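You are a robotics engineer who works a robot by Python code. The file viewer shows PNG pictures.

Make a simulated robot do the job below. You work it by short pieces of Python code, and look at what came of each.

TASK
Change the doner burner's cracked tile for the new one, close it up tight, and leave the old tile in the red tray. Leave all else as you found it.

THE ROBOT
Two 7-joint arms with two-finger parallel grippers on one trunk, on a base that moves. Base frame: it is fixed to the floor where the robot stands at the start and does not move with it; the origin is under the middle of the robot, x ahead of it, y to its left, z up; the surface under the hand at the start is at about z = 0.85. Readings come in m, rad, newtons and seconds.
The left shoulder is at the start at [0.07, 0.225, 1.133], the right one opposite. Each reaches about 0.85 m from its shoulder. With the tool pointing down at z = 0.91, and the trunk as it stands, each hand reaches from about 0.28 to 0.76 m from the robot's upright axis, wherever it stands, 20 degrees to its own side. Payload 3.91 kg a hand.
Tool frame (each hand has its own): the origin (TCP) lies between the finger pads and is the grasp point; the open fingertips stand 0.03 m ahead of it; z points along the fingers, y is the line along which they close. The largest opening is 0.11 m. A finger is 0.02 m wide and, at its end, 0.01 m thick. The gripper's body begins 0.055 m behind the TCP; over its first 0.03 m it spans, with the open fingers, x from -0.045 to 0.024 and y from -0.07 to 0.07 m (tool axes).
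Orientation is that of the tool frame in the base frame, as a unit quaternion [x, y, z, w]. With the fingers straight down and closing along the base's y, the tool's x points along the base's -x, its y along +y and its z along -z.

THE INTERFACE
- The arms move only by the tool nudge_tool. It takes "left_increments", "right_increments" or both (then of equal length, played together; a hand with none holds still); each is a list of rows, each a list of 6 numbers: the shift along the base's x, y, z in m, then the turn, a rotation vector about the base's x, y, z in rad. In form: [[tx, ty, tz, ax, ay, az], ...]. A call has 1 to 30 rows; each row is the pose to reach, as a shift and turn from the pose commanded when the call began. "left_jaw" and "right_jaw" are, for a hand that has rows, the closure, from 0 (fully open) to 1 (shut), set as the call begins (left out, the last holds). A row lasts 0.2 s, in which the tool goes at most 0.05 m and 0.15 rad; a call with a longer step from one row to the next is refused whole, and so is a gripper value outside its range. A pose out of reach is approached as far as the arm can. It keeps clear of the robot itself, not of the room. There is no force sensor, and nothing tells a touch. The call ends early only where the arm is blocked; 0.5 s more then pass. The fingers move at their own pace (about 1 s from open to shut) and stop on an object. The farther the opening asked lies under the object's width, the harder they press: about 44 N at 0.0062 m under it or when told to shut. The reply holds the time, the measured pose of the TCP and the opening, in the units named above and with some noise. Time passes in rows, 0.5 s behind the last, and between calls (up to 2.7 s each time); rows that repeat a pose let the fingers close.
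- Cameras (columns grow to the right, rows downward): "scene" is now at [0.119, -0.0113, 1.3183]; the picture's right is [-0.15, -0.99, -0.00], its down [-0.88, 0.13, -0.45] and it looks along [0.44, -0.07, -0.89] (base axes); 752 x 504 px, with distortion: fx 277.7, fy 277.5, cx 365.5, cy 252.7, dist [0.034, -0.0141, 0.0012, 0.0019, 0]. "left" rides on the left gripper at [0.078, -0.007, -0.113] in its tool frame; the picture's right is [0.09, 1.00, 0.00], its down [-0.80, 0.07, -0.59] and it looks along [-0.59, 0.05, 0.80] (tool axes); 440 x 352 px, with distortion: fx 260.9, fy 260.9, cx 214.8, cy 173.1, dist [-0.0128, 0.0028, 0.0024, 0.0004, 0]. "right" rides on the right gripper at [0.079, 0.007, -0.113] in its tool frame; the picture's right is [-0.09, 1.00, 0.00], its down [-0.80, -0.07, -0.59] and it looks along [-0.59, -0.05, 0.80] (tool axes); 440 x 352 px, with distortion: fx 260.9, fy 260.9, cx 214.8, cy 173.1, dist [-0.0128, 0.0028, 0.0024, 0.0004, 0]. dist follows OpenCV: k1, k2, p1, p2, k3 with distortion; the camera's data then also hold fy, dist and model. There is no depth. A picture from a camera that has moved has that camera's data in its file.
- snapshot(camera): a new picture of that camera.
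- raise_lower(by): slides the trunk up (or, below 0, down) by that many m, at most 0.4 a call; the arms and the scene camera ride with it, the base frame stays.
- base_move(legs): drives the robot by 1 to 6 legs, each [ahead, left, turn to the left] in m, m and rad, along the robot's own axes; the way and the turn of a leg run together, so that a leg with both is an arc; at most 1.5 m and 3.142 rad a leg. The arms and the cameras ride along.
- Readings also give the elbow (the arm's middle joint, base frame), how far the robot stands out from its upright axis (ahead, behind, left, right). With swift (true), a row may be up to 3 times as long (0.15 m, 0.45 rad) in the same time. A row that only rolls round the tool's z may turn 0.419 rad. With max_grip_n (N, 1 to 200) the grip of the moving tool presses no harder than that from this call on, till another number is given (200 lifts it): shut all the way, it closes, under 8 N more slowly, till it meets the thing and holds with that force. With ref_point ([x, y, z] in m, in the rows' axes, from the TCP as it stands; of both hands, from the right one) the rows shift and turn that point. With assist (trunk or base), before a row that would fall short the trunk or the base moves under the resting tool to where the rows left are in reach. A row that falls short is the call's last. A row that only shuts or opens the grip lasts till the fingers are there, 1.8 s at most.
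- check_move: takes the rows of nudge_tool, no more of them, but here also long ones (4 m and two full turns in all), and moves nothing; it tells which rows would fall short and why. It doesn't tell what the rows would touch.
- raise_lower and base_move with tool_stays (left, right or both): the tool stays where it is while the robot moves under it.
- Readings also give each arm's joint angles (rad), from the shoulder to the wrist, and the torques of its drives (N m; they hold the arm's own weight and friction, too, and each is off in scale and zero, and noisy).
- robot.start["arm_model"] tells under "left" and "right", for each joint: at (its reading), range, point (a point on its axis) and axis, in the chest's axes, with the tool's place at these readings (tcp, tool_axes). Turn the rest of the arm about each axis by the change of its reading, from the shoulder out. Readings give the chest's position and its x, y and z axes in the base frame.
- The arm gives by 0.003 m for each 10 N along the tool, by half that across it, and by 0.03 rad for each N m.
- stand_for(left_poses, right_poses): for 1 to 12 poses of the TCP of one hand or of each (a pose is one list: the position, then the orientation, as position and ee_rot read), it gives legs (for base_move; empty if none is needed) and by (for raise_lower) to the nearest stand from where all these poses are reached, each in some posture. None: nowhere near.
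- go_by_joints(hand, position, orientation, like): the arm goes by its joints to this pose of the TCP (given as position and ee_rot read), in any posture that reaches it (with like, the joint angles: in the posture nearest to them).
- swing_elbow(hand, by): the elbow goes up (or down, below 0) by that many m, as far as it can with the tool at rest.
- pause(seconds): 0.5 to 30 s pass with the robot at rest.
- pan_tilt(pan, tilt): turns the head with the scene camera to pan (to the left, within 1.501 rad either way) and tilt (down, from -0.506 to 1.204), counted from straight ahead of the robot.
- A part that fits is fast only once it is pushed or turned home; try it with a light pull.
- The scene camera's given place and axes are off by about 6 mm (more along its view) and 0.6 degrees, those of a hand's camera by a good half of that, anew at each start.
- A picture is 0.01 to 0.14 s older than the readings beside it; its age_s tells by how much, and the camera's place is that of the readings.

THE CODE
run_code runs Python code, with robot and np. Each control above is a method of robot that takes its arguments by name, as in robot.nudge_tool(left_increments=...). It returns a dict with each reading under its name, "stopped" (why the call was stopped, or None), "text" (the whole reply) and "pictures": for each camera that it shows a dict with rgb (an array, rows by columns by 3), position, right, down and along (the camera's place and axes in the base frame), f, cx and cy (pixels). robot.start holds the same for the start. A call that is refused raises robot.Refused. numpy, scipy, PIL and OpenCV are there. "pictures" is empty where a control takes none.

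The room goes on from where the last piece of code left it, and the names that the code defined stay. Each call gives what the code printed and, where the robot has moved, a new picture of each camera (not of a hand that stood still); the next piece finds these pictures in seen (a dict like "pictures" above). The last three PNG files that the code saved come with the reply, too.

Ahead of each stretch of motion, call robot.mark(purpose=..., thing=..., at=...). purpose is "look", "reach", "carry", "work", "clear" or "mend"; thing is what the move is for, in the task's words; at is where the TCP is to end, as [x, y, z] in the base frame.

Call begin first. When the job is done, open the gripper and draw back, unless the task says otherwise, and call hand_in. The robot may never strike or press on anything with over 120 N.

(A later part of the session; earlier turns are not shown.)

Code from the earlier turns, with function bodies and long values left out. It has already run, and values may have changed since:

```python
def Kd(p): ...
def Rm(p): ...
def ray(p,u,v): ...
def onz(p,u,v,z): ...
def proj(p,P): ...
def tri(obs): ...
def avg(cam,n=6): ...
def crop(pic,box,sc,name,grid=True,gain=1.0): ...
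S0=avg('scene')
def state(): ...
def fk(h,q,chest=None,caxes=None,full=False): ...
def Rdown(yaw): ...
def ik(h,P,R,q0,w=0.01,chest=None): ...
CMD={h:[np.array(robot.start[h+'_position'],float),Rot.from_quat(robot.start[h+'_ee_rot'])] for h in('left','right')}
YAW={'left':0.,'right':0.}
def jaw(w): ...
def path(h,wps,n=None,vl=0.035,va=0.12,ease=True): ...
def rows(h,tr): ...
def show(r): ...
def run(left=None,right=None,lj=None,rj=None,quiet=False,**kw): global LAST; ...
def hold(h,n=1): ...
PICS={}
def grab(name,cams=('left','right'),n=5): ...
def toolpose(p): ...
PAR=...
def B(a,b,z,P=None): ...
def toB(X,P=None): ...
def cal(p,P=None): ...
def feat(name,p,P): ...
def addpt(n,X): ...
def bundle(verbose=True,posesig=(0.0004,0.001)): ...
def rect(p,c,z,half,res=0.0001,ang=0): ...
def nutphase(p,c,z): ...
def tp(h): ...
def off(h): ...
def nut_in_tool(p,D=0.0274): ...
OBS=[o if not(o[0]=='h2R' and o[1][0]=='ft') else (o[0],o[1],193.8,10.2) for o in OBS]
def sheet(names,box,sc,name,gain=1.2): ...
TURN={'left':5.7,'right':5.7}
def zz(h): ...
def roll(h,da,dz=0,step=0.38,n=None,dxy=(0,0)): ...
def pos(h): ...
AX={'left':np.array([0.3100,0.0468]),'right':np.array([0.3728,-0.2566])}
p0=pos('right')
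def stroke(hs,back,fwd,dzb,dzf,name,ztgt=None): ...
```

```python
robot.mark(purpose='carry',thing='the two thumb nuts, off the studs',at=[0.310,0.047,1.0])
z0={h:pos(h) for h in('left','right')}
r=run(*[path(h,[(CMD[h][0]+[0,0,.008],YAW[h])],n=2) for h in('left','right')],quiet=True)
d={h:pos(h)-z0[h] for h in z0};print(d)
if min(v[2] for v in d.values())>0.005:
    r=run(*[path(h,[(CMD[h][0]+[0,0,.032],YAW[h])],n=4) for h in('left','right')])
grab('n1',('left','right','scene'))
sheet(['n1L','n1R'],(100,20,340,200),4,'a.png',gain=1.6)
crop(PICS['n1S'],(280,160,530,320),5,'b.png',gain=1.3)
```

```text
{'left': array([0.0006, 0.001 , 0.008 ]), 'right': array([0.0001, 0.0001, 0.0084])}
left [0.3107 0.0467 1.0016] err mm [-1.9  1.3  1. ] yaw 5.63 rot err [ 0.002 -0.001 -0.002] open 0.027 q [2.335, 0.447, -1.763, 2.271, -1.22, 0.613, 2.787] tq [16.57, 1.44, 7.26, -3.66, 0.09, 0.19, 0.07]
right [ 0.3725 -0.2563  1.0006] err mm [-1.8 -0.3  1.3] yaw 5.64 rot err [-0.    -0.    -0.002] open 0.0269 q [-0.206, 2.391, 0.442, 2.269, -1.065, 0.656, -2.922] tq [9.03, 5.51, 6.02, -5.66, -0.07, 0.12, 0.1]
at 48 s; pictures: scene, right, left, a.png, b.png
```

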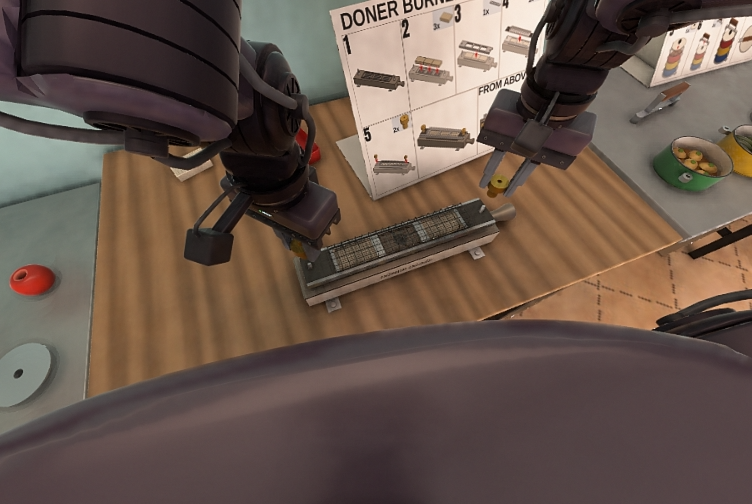

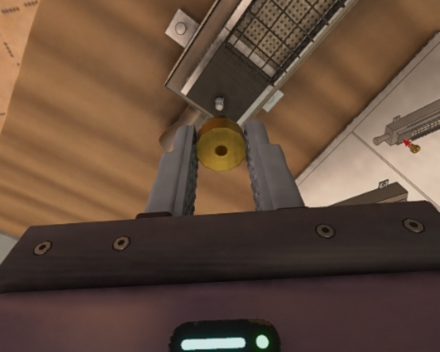

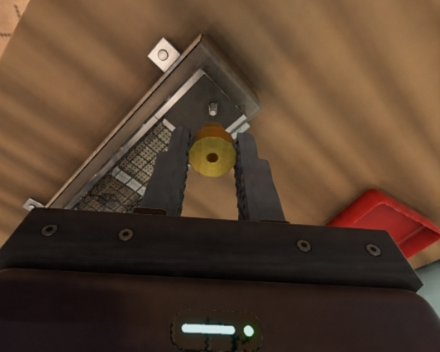

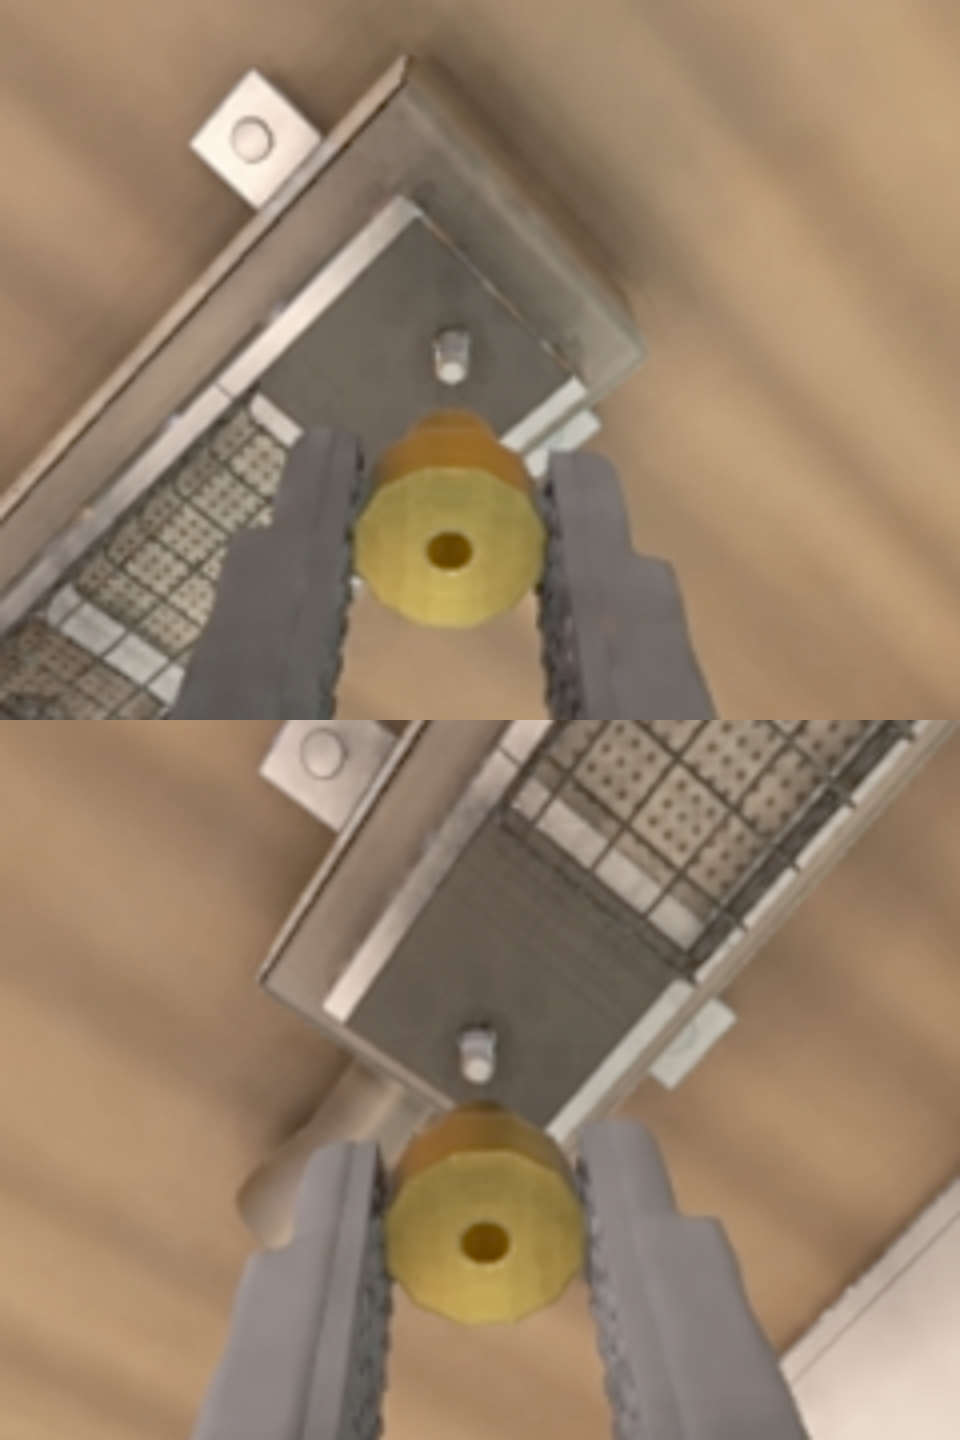

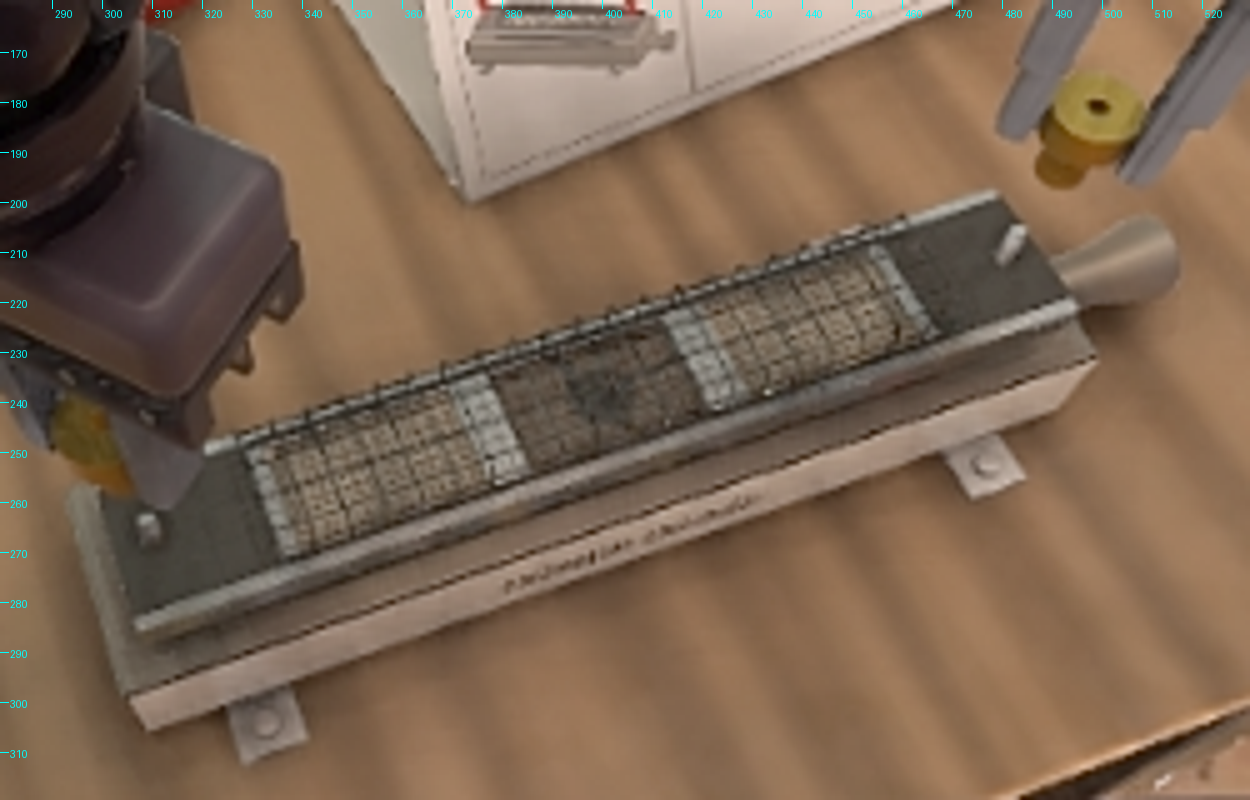

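```python
grab('n1',('left','right','scene'),n=16)
crop(PICS['n1L'],(175,60,255,140),12,'a.png',gain=1.8)
crop(PICS['n1R'],(175,55,255,135),12,'b.png',gain=1.8)
crop(PICS['n1S'],(455,170,515,235),14,'c.png',gain=1.5)
for n,h in(('n1L','left'),('n1R','right')):
    for z in (.905,.91,.915,.92,.925): print(n,z,proj(cal(PICS[n]),np.r_[AX[h],z]),proj(cal(PICS['n1S']),np.r_[AX[h],z]))
```

```text
n1L 0.905 [[212.0982 103.9838]] [[310.7389 267.9123]]
n1L 0.91 [[212.063  106.2829]] [[310.1852 266.6545]]
n1L 0.915 [[212.0265 108.6712]] [[309.6202 265.371 ]]
n1L 0.92 [[211.9885 111.1539]] [[309.0435 264.0612]]
n1L 0.925 [[211.9491 113.7368]] [[308.4547 262.7242]]
n1R 0.905 [[217.8968  97.9851]] [[479.4736 211.6744]]
n1R 0.91 [[217.949  100.2503]] [[480.5254 210.0179]]
n1R 0.915 [[218.0032 102.608 ]] [[481.597  208.3305]]
n1R 0.92 [[218.0598 105.0638]] [[482.6891 206.6113]]
n1R 0.925 [[218.1188 107.624 ]] [[483.8023 204.8594]]
at 48 s; pictures: a.png, b.png, c.png
```

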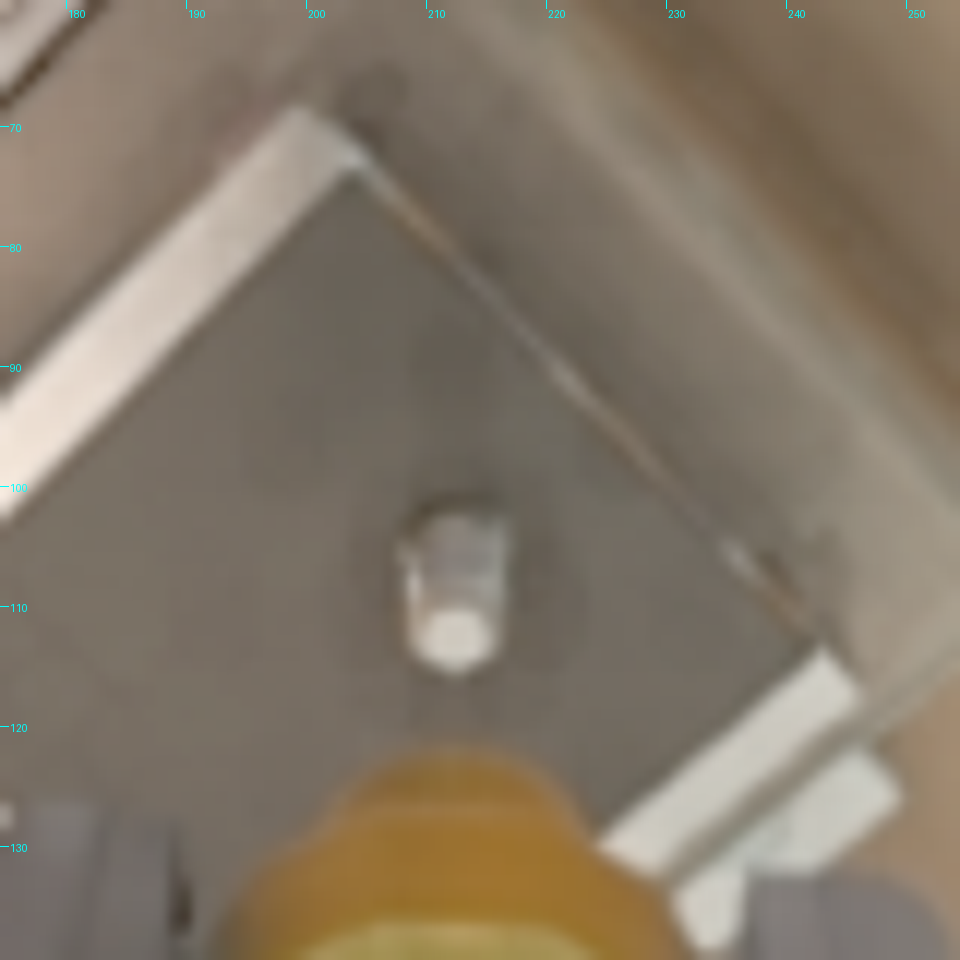

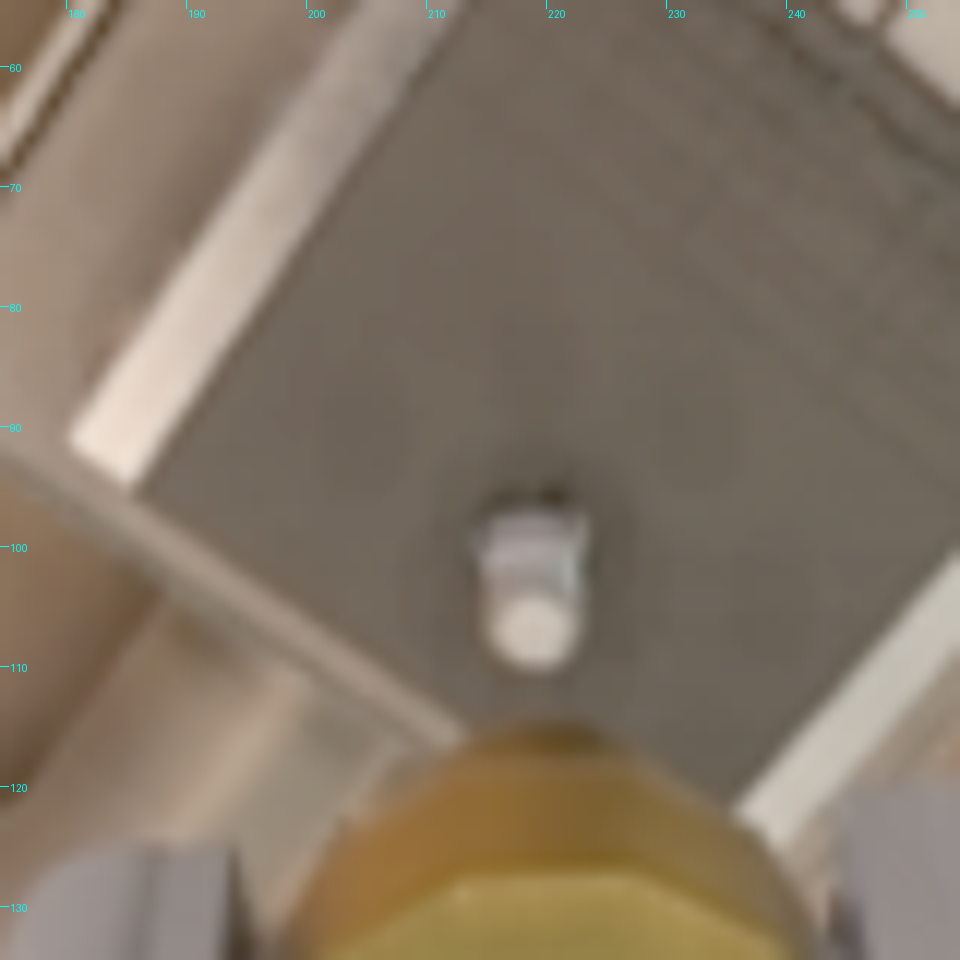

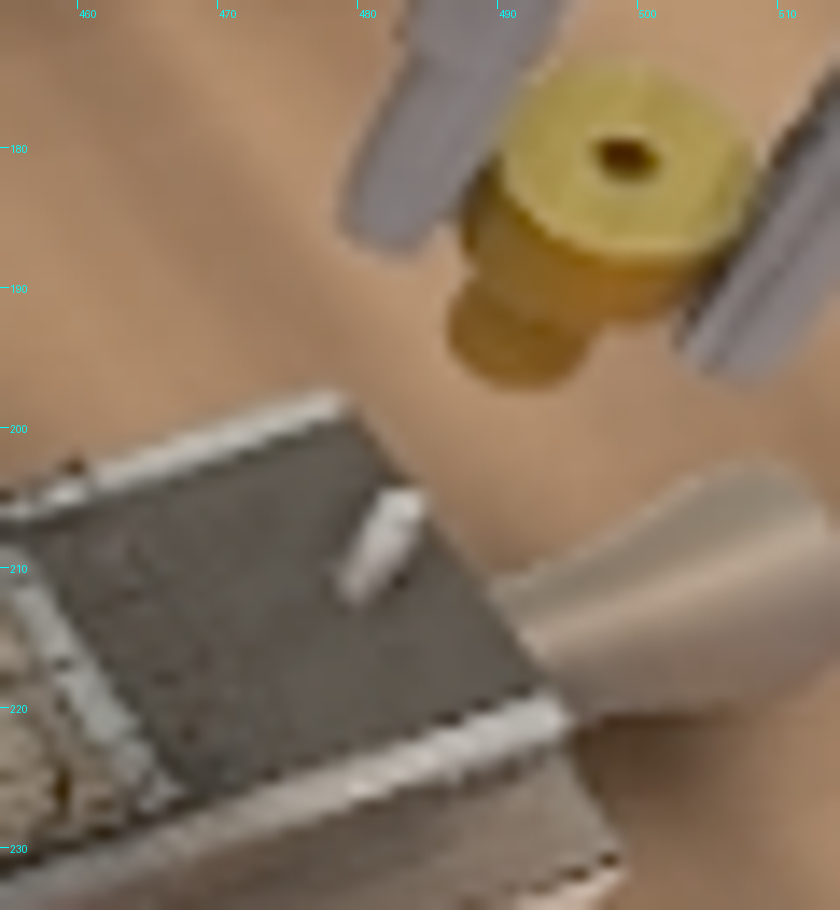

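```python
OBS+=[('g3L',('ft',1,1,2),199.2,18.5),('g3L',('ft',1,1,1),231.2,10.3),('g3L',('fr',1,1),183,96),('g3R',('ft',-1,1,1),151.2,30.5),('g3R',('ft',-1,1,2),180.3,15.8),('g3R',('fr',-1,1),222.3,76.3),
('n1L',('ft',1,-1,1),147.2,55.7),('n1L',('ft',1,-1,2),162.8,36.7),('n1L',('fr',1,-1),199.3,68.3),('n1L',('fr',1,1),246.3,117.3),('n1L',('ft',1,1,2),249.7,125.8),
('n1R',('fr',-1,-1),180,91),('n1R',('ft',-1,-1,2),164.5,32.5),('n1R',('ft',-1,1,1),283.8,94),('n1R',('ft',-1,1,2),267,112),
('g4L',('ft',1,-1,1),135.5,68),('g4L',('ft',1,-1,2),153.8,46.8),('g4R',('ft',-1,-1,2),154.5,41.2),('g4R',('ft',-1,-1,1),171,12.3)]
PAR['zs']=.923
stud=lambda s:('fn',lambda P:B(s*P['Ln'],0,P['zs'],P))
OBS+=[('n1L',stud(1),212.3,112.8),('n1R',stud(-1),218.8,107),('n1S',stud(-1),483.2,205.5)]
bundle(posesig=(0.0007,0.0015))
print(B(PAR['Ln'],0,PAR['zn']),B(-PAR['Ln'],0,PAR['zn']))
crop(PICS['h1S'],(155,135,225,195),14,'a.png')
crop(PICS['S0'],(220,120,330,200),10,'b.png')
crop(PICS['h2L'],(0,40,250,200),5,'c.png',gain=1.8)
```

```text
cx 0.3407(0.3), cy -0.1047(0.3), th 0.2035(1.3), Ln 0.1549(0.3), zn 0.9400(1.2), Lf 0.1678(0.3), Wf 0.0277(0.2), zf 0.9083(1.2), Lb 0.1789(0.3), Wb 0.0391(0.2), zb 0.8879(1.3), f1 0.1284(0.3), f2 0.1516(0.3), Wt 0.0617(0.2), zt 0.8521(1.3), tipz 0.0297(0.9), tipx 0.0098(0.1), tipy 0.0009(0.2), leftx 0.0016(0.5), lefty -0.0026(0.7), leftz -0.0016(1.0), lefta 0.0027(2.9), leftb 0.0015(2.6), leftc -0.0027(1.7), rightx -0.0026(0.4), righty 0.0013(0.7), rightz 0.0074(1.1), righta 0.0085(3.0), rightb -0.0003(2.4), rightc 0.0005(1.6), scenex 0.0019(2.6), sceney 0.0003(2.3), scenez 0.0014(1.8), scenea 0.0028(4.8), sceneb 0.0039(5.2), scenec 0.0071(2.5), cBLX 0.4677(1.3), cBLY -0.0838(1.0), cBLZ 0.8548(2.2), cBRX 0.5986(2.4), cBRY -0.4850(1.5), cBRZ 0.8496(3.9), zs 0.9249(1.3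)
rms 0.27928374529057676
('L1', ('tip', 1, -1), 162.8, 125.5) [-1.0157 -0.0508]
('R0', ('tip', 1, 1), 317, 114) [1.2667 0.3089]
[0.3094 0.0469 0.94  ] [ 0.372  -0.2564  0.94  ]
at 48 s; pictures: a.png, b.png, c.png
```

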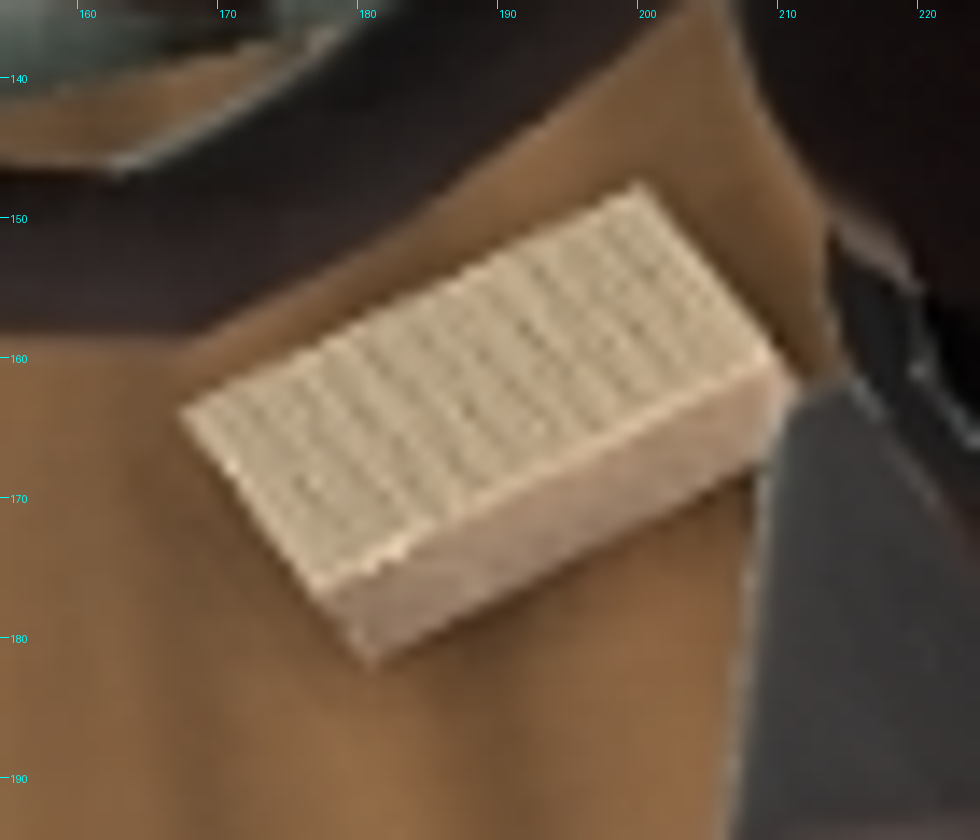

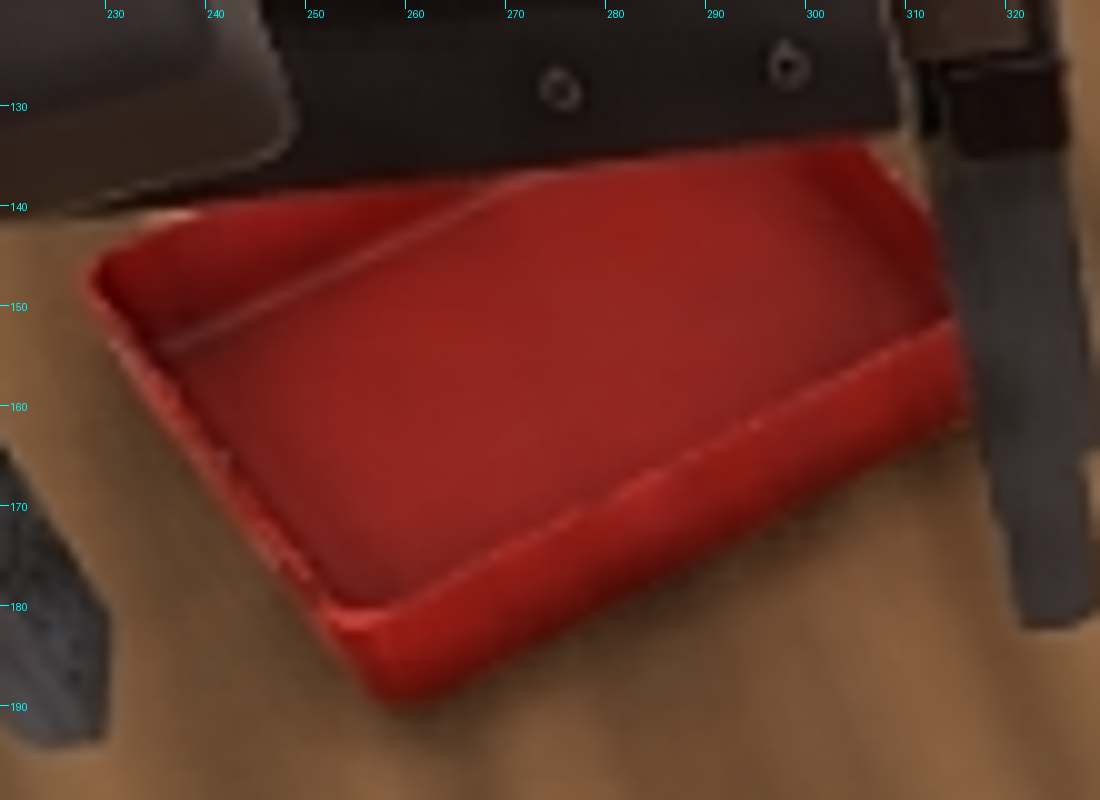

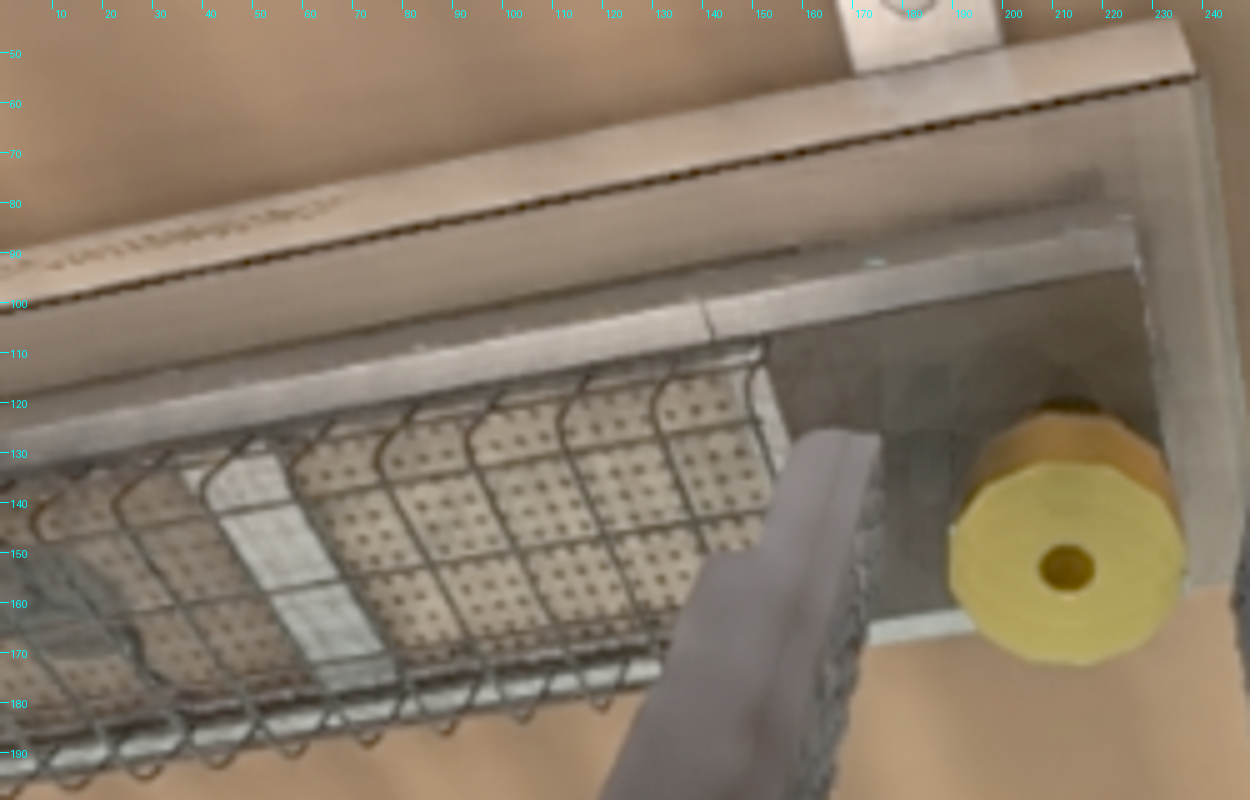

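```python
Sc=cal(PICS['h1S'])
bot=onz(Sc,181,182.3,.85)
for z in(.864,.866,.868,.87,.872): print(z,onz(Sc,177.3,177,z)-bot)
zt=.868
C=np.array([onz(Sc,*u,zt) for u in[(167,164),(177.3,177),(210,159.8),(200,147.3)]]);print(C,C.mean(0),np.linalg.norm(np.roll(C,1,0)-C,axis=1),np.degrees(np.arctan2(*(C[0]+C[1]-C[2]-C[3])[1::-1])))
Sc=cal(S0);bot=onz(Sc,259.5,190.5,.85)
for z in(.87,.875,.88): print(z,onz(Sc,254,182,z)-bot)
T=np.array([onz(Sc,*u,.875) for u in[(226.5,146),(254,183.5),(319,150)]]);print(T,(T[0]+T[2])/2,np.linalg.norm(np.diff(T,axis=0),axis=1))
p=cal(PICS['h2L'])
for z in(.908,.9,.895,.888): print(z,proj(p,[B(.168,-.0277,z),B(.11,-.0277,z),B(.03,-.0277,z)]).ravel())
print(toB(onz(p,159,88.7,.888)),toB(onz(p,159,88.7,.891)))
p=cal(PICS['n1S'])
for z in(.908,.9,.895,.888): print(z,proj(p,[B(.168,-.0277,z),B(0,-.0277,z),B(-.168,-.0277,z)]).ravel())
crop(PICS['n1S'],(290,230,410,315),10,'a.png',gain=1.5)
crop(PICS['n1S'],(400,195,520,280),10,'b.png',gain=1.5)
crop(PICS['g3L'],(150,20,440,170),5,'c.png',gain=1.8)
```

```text
0.864 [ 0.002  -0.0003  0.014 ]
0.866 [-0.     -0.0018  0.016 ]
0.868 [-0.002  -0.0032  0.018 ]
0.87 [-0.0041 -0.0047  0.02  ]
0.872 [-0.0061 -0.0061  0.022 ]
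[[0.6172 0.3377 0.868 ]
 [0.5768 0.3113 0.868 ]
 [0.6161 0.2492 0.868 ]
 [0.6574 0.2741 0.868 ]] [0.6169 0.2931 0.868 ] [0.0752 0.0482 0.0734 0.0482] 122.32174478286537
0.87 [0.0064 0.0044 0.02  ]
0.875 [0.0017 0.0025 0.025 ]
0.88 [-0.003   0.0007  0.03  ]
[[0.6448 0.2128 0.875 ]
 [0.5294 0.1516 0.875 ]
 [0.6026 0.0139 0.875 ]] [0.6237 0.1134 0.875 ] [0.1306 0.1559]
0.908 [226.2219  84.9809 136.6909 101.4291  24.607  122.5637]
0.9 [225.8024  81.0161 139.6338  96.9861  31.3384 117.5804]
0.895 [225.5564  78.6913 141.3643  94.3748  35.311  114.6416]
0.888 [225.231   75.6162 143.6588  90.9137  40.5946 110.7355]
[ 0.1211 -0.0272  0.888 ] [ 0.1219 -0.0281  0.891 ]
0.908 [306.8632 285.6018 405.8455 251.6421 495.0133 221.2661]
0.9 [307.8185 287.3484 405.2245 253.8094 493.0977 223.7779]
0.895 [308.3999 288.4115 404.8461 255.1304 491.9293 225.3104]
0.888 [309.1944 289.8644 404.3284 256.9381 490.3294 227.4094]
at 48 s; pictures: a.png, b.png, c.png
```

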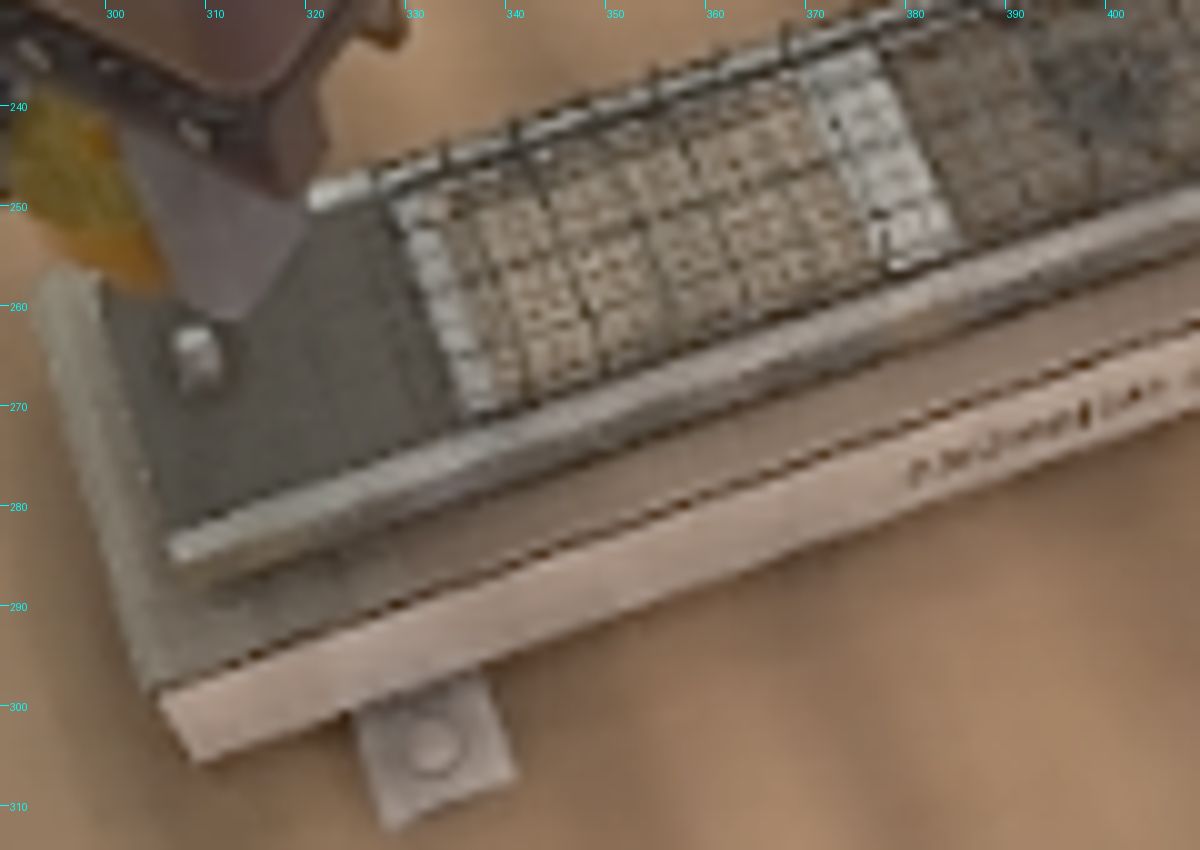

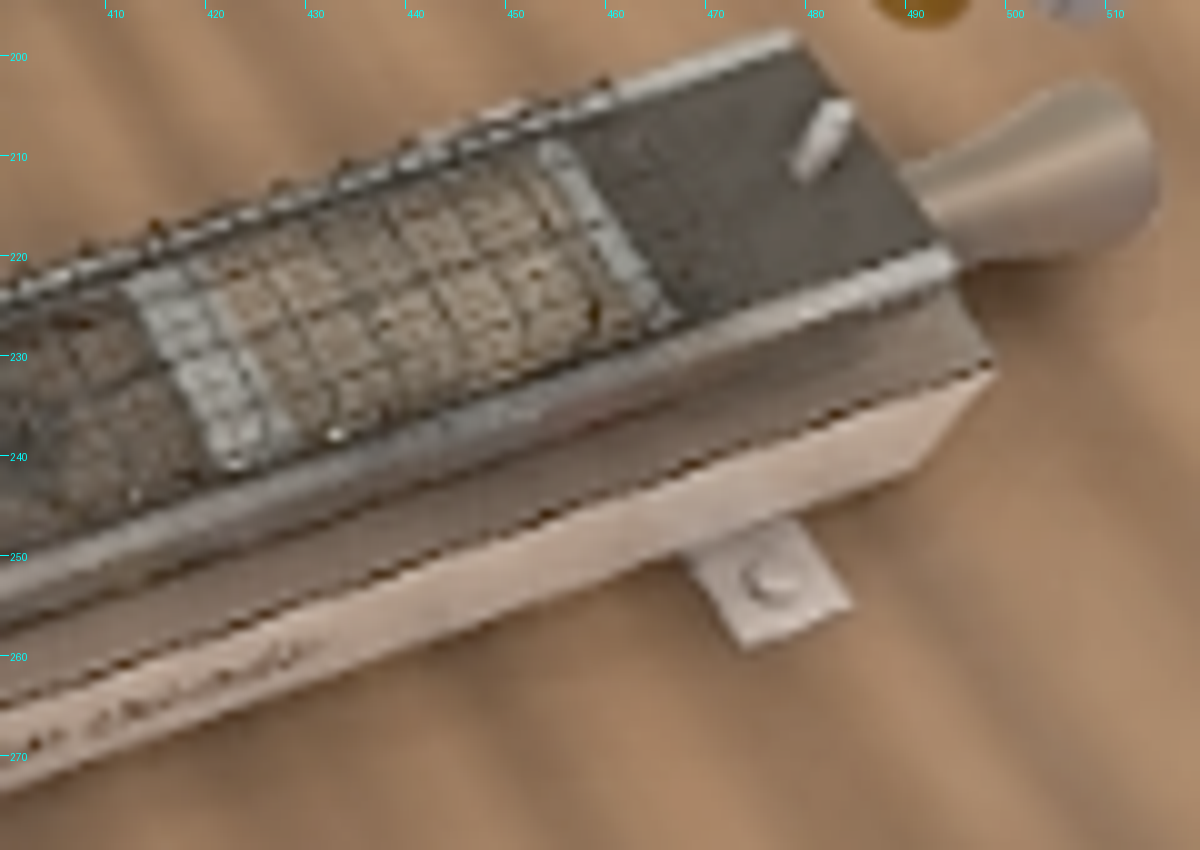

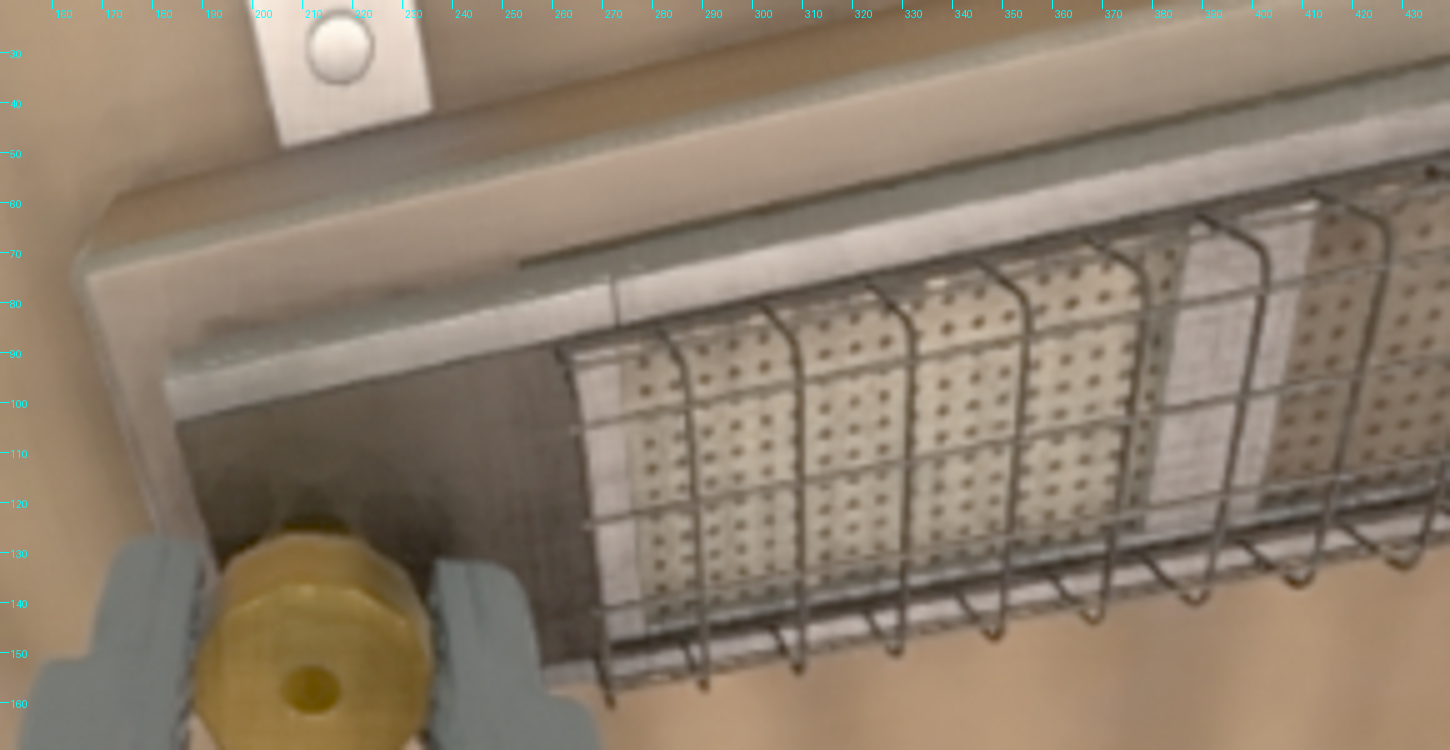

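```python
def smooth(t,k=1):
    t=np.array(t)
    for i in range(k):
        u=t.copy(); u[1:-1]=.25*t[:-2]+.5*t[1:-1]+.25*t[2:]; t=u
    return t
def go(h,wps,**kw):
    o=pos(h)-CMD[h][0]
    return smooth(path(h,[(np.array(p)-o,y) for p,y in wps],**kw))
PARK={'left':np.array([.335,.155]),'right':np.array([.335,-.375])}
YP={'left':5.63,'right':5.64-np.pi/6}
tl=go('left',[([.33,.125,.99],5.63),(np.r_[PARK['left'],.95],5.63),(np.r_[PARK['left'],.902],5.63)],n=9)
tr=go('right',[([.342,-.345,.99],5.25),(np.r_[PARK['right'],.95],YP['right']),(np.r_[PARK['right'],.902],YP['right'])],n=9)
c=robot.check_move(left_increments=rows('left',tl),right_increments=rows('right',tr))['text'];print(c)
if c=='every row is in reach':
    robot.mark(purpose='carry',thing='the two thumb nuts, onto the table',at=[.335,.155,.894])
    run(tl,tr); print(pos('left'),pos('right'))
    p0={h:pos(h) for h in PARK}
    run(*[go(h,[(np.r_[p0[h][:2],.8925],YAW[h])],n=3) for h in('left','right')]); print(pos('left'),pos('right'))
    grab('n2',('left','right','scene'))
    sheet(['n2L','n2R'],(100,20,340,200),3,'a.png',gain=1.4)
```

```text
every row is in reach
left [0.3384 0.1551 0.9009] err mm [0.9 1.7 0.2] yaw 5.63 rot err [ 0.002 -0.001 -0.   ] open 0.027 q [2.183, 0.763, -2.093, 2.37, -1.213, 0.244, 2.454] tq [18.49, -1.76, 7.87, -0.91, 0.01, 0.15, 0.11]
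right [ 0.3359 -0.3748  0.9036] err mm [-0.5  0.1  3. ] yaw 5.12 rot err [-0.003  0.002  0.   ] open 0.0269 q [0.007, 2.084, -0.148, 2.274, -1.129, 0.297, -2.817] tq [6.62, 9.92, 6.96, -3.44, 0.1, 0.01, 0.1]
[0.3379 0.1555 0.9006] [ 0.3354 -0.3751  0.903 ]
left [0.3377 0.1557 0.8933] err mm [0.2 2.3 0.7] yaw 5.63 rot err [ 0.002 -0.001 -0.   ] open 0.027 q [2.164, 0.759, -2.1, 2.368, -1.204, 0.222, 2.454] tq [17.19, -2.17, 7.37, -1.48, 0.1, 0.06, 0.01]
right [ 0.3355 -0.3764  0.8938] err mm [-0.9 -1.5  3.7] yaw 5.12 rot err [-0.001 -0.002  0.   ] open 0.0269 q [-0.024, 2.07, -0.15, 2.267, -1.112, 0.264, -2.819] tq [5.7, 8.89, 6.09, -1.88, 0.1, 0.17, 0.12]
[0.3366 0.1556 0.8939] [ 0.3358 -0.3759  0.8941]
at 51 s; pictures: scene, right, left, a.png
```

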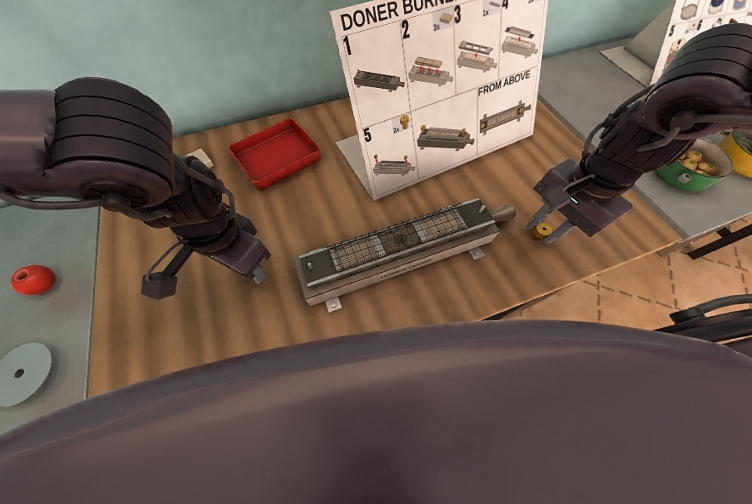

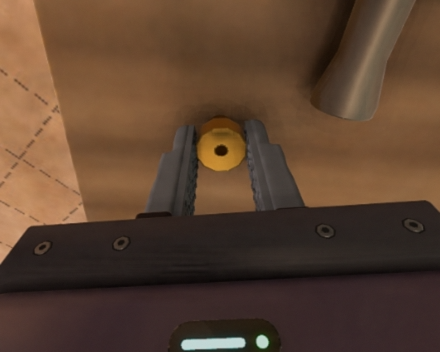

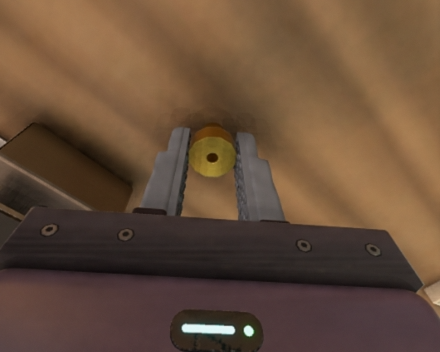

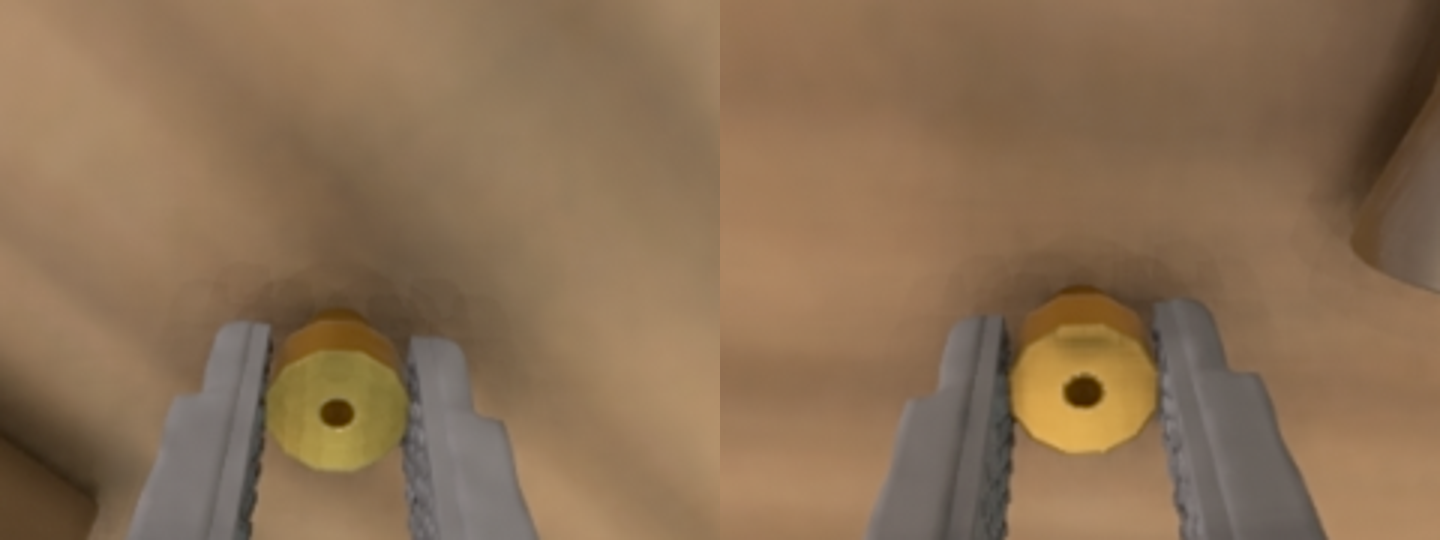

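```python
NUTGRIP={h:(pos(h),YAW[h]) for h in('left','right')}
TH=PAR['th']; YB=TH+1.5*np.pi; print(YB)
robot.mark(purpose='clear',thing='the two thumb nuts',at=[.337,.155,.93])
run(hold('left'),hold('right'),lj=0.05,rj=0.05,quiet=True)
pl,pr=pos('left'),pos('right')
tr=go('right',[(pr+[0,0,.06],YAW['right']),(pr+[0,.05,.1],YAW['right']-.03),(B(-.03,0,.995),YB),(B(0,0,.975),YB)],n=13)
tl=go('left',[(pl+[0,0,.04],YAW['left']),(B(.215,0,.975),YB)],n=13)
c=robot.check_move(left_increments=rows('left',tl),right_increments=rows('right',tr))['text'];print(c)
if c=='every row is in reach':
    robot.mark(purpose='reach',thing='the frame with its mesh guard',at=list(B(0,0,.927)))
    run(tl,tr,lj=0.07,rj=0.074)
    grab('f0',('left','right','scene')); print(toB(pos('left')),toB(pos('right')))
    sheet(['f0L','f0R'],(60,0,380,220),4,'a.png',gain=1.3)
```

```text
4.9159252313941035
every row is in reach
left [0.2963 0.106  0.974 ] err mm [-1.6  2.2  0.3] yaw 4.92 rot err [-0.     0.003  0.002] open 0.07 q [2.363, 0.646, -1.873, 2.45, -1.199, 0.543, 2.018] tq [15.06, -1.62, 6.36, -3.11, 0.03, 0.12, 0.03]
right [ 0.3394 -0.1015  0.9758] err mm [-1.6  2.7  2. ] yaw 4.92 rot err [-0.004  0.001 -0.001] open 0.074 q [-0.754, 2.56, 1.159, 2.304, -1.169, 0.539, -1.653] tq [10.19, 0.91, 6.26, -4.46, 0.09, -0.01, 0.08]
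[ 0.2155 -0.0013  0.9743] [ 0.003  -0.0004  0.976 ]
at 56 s; pictures: scene, right, left, a.png
```

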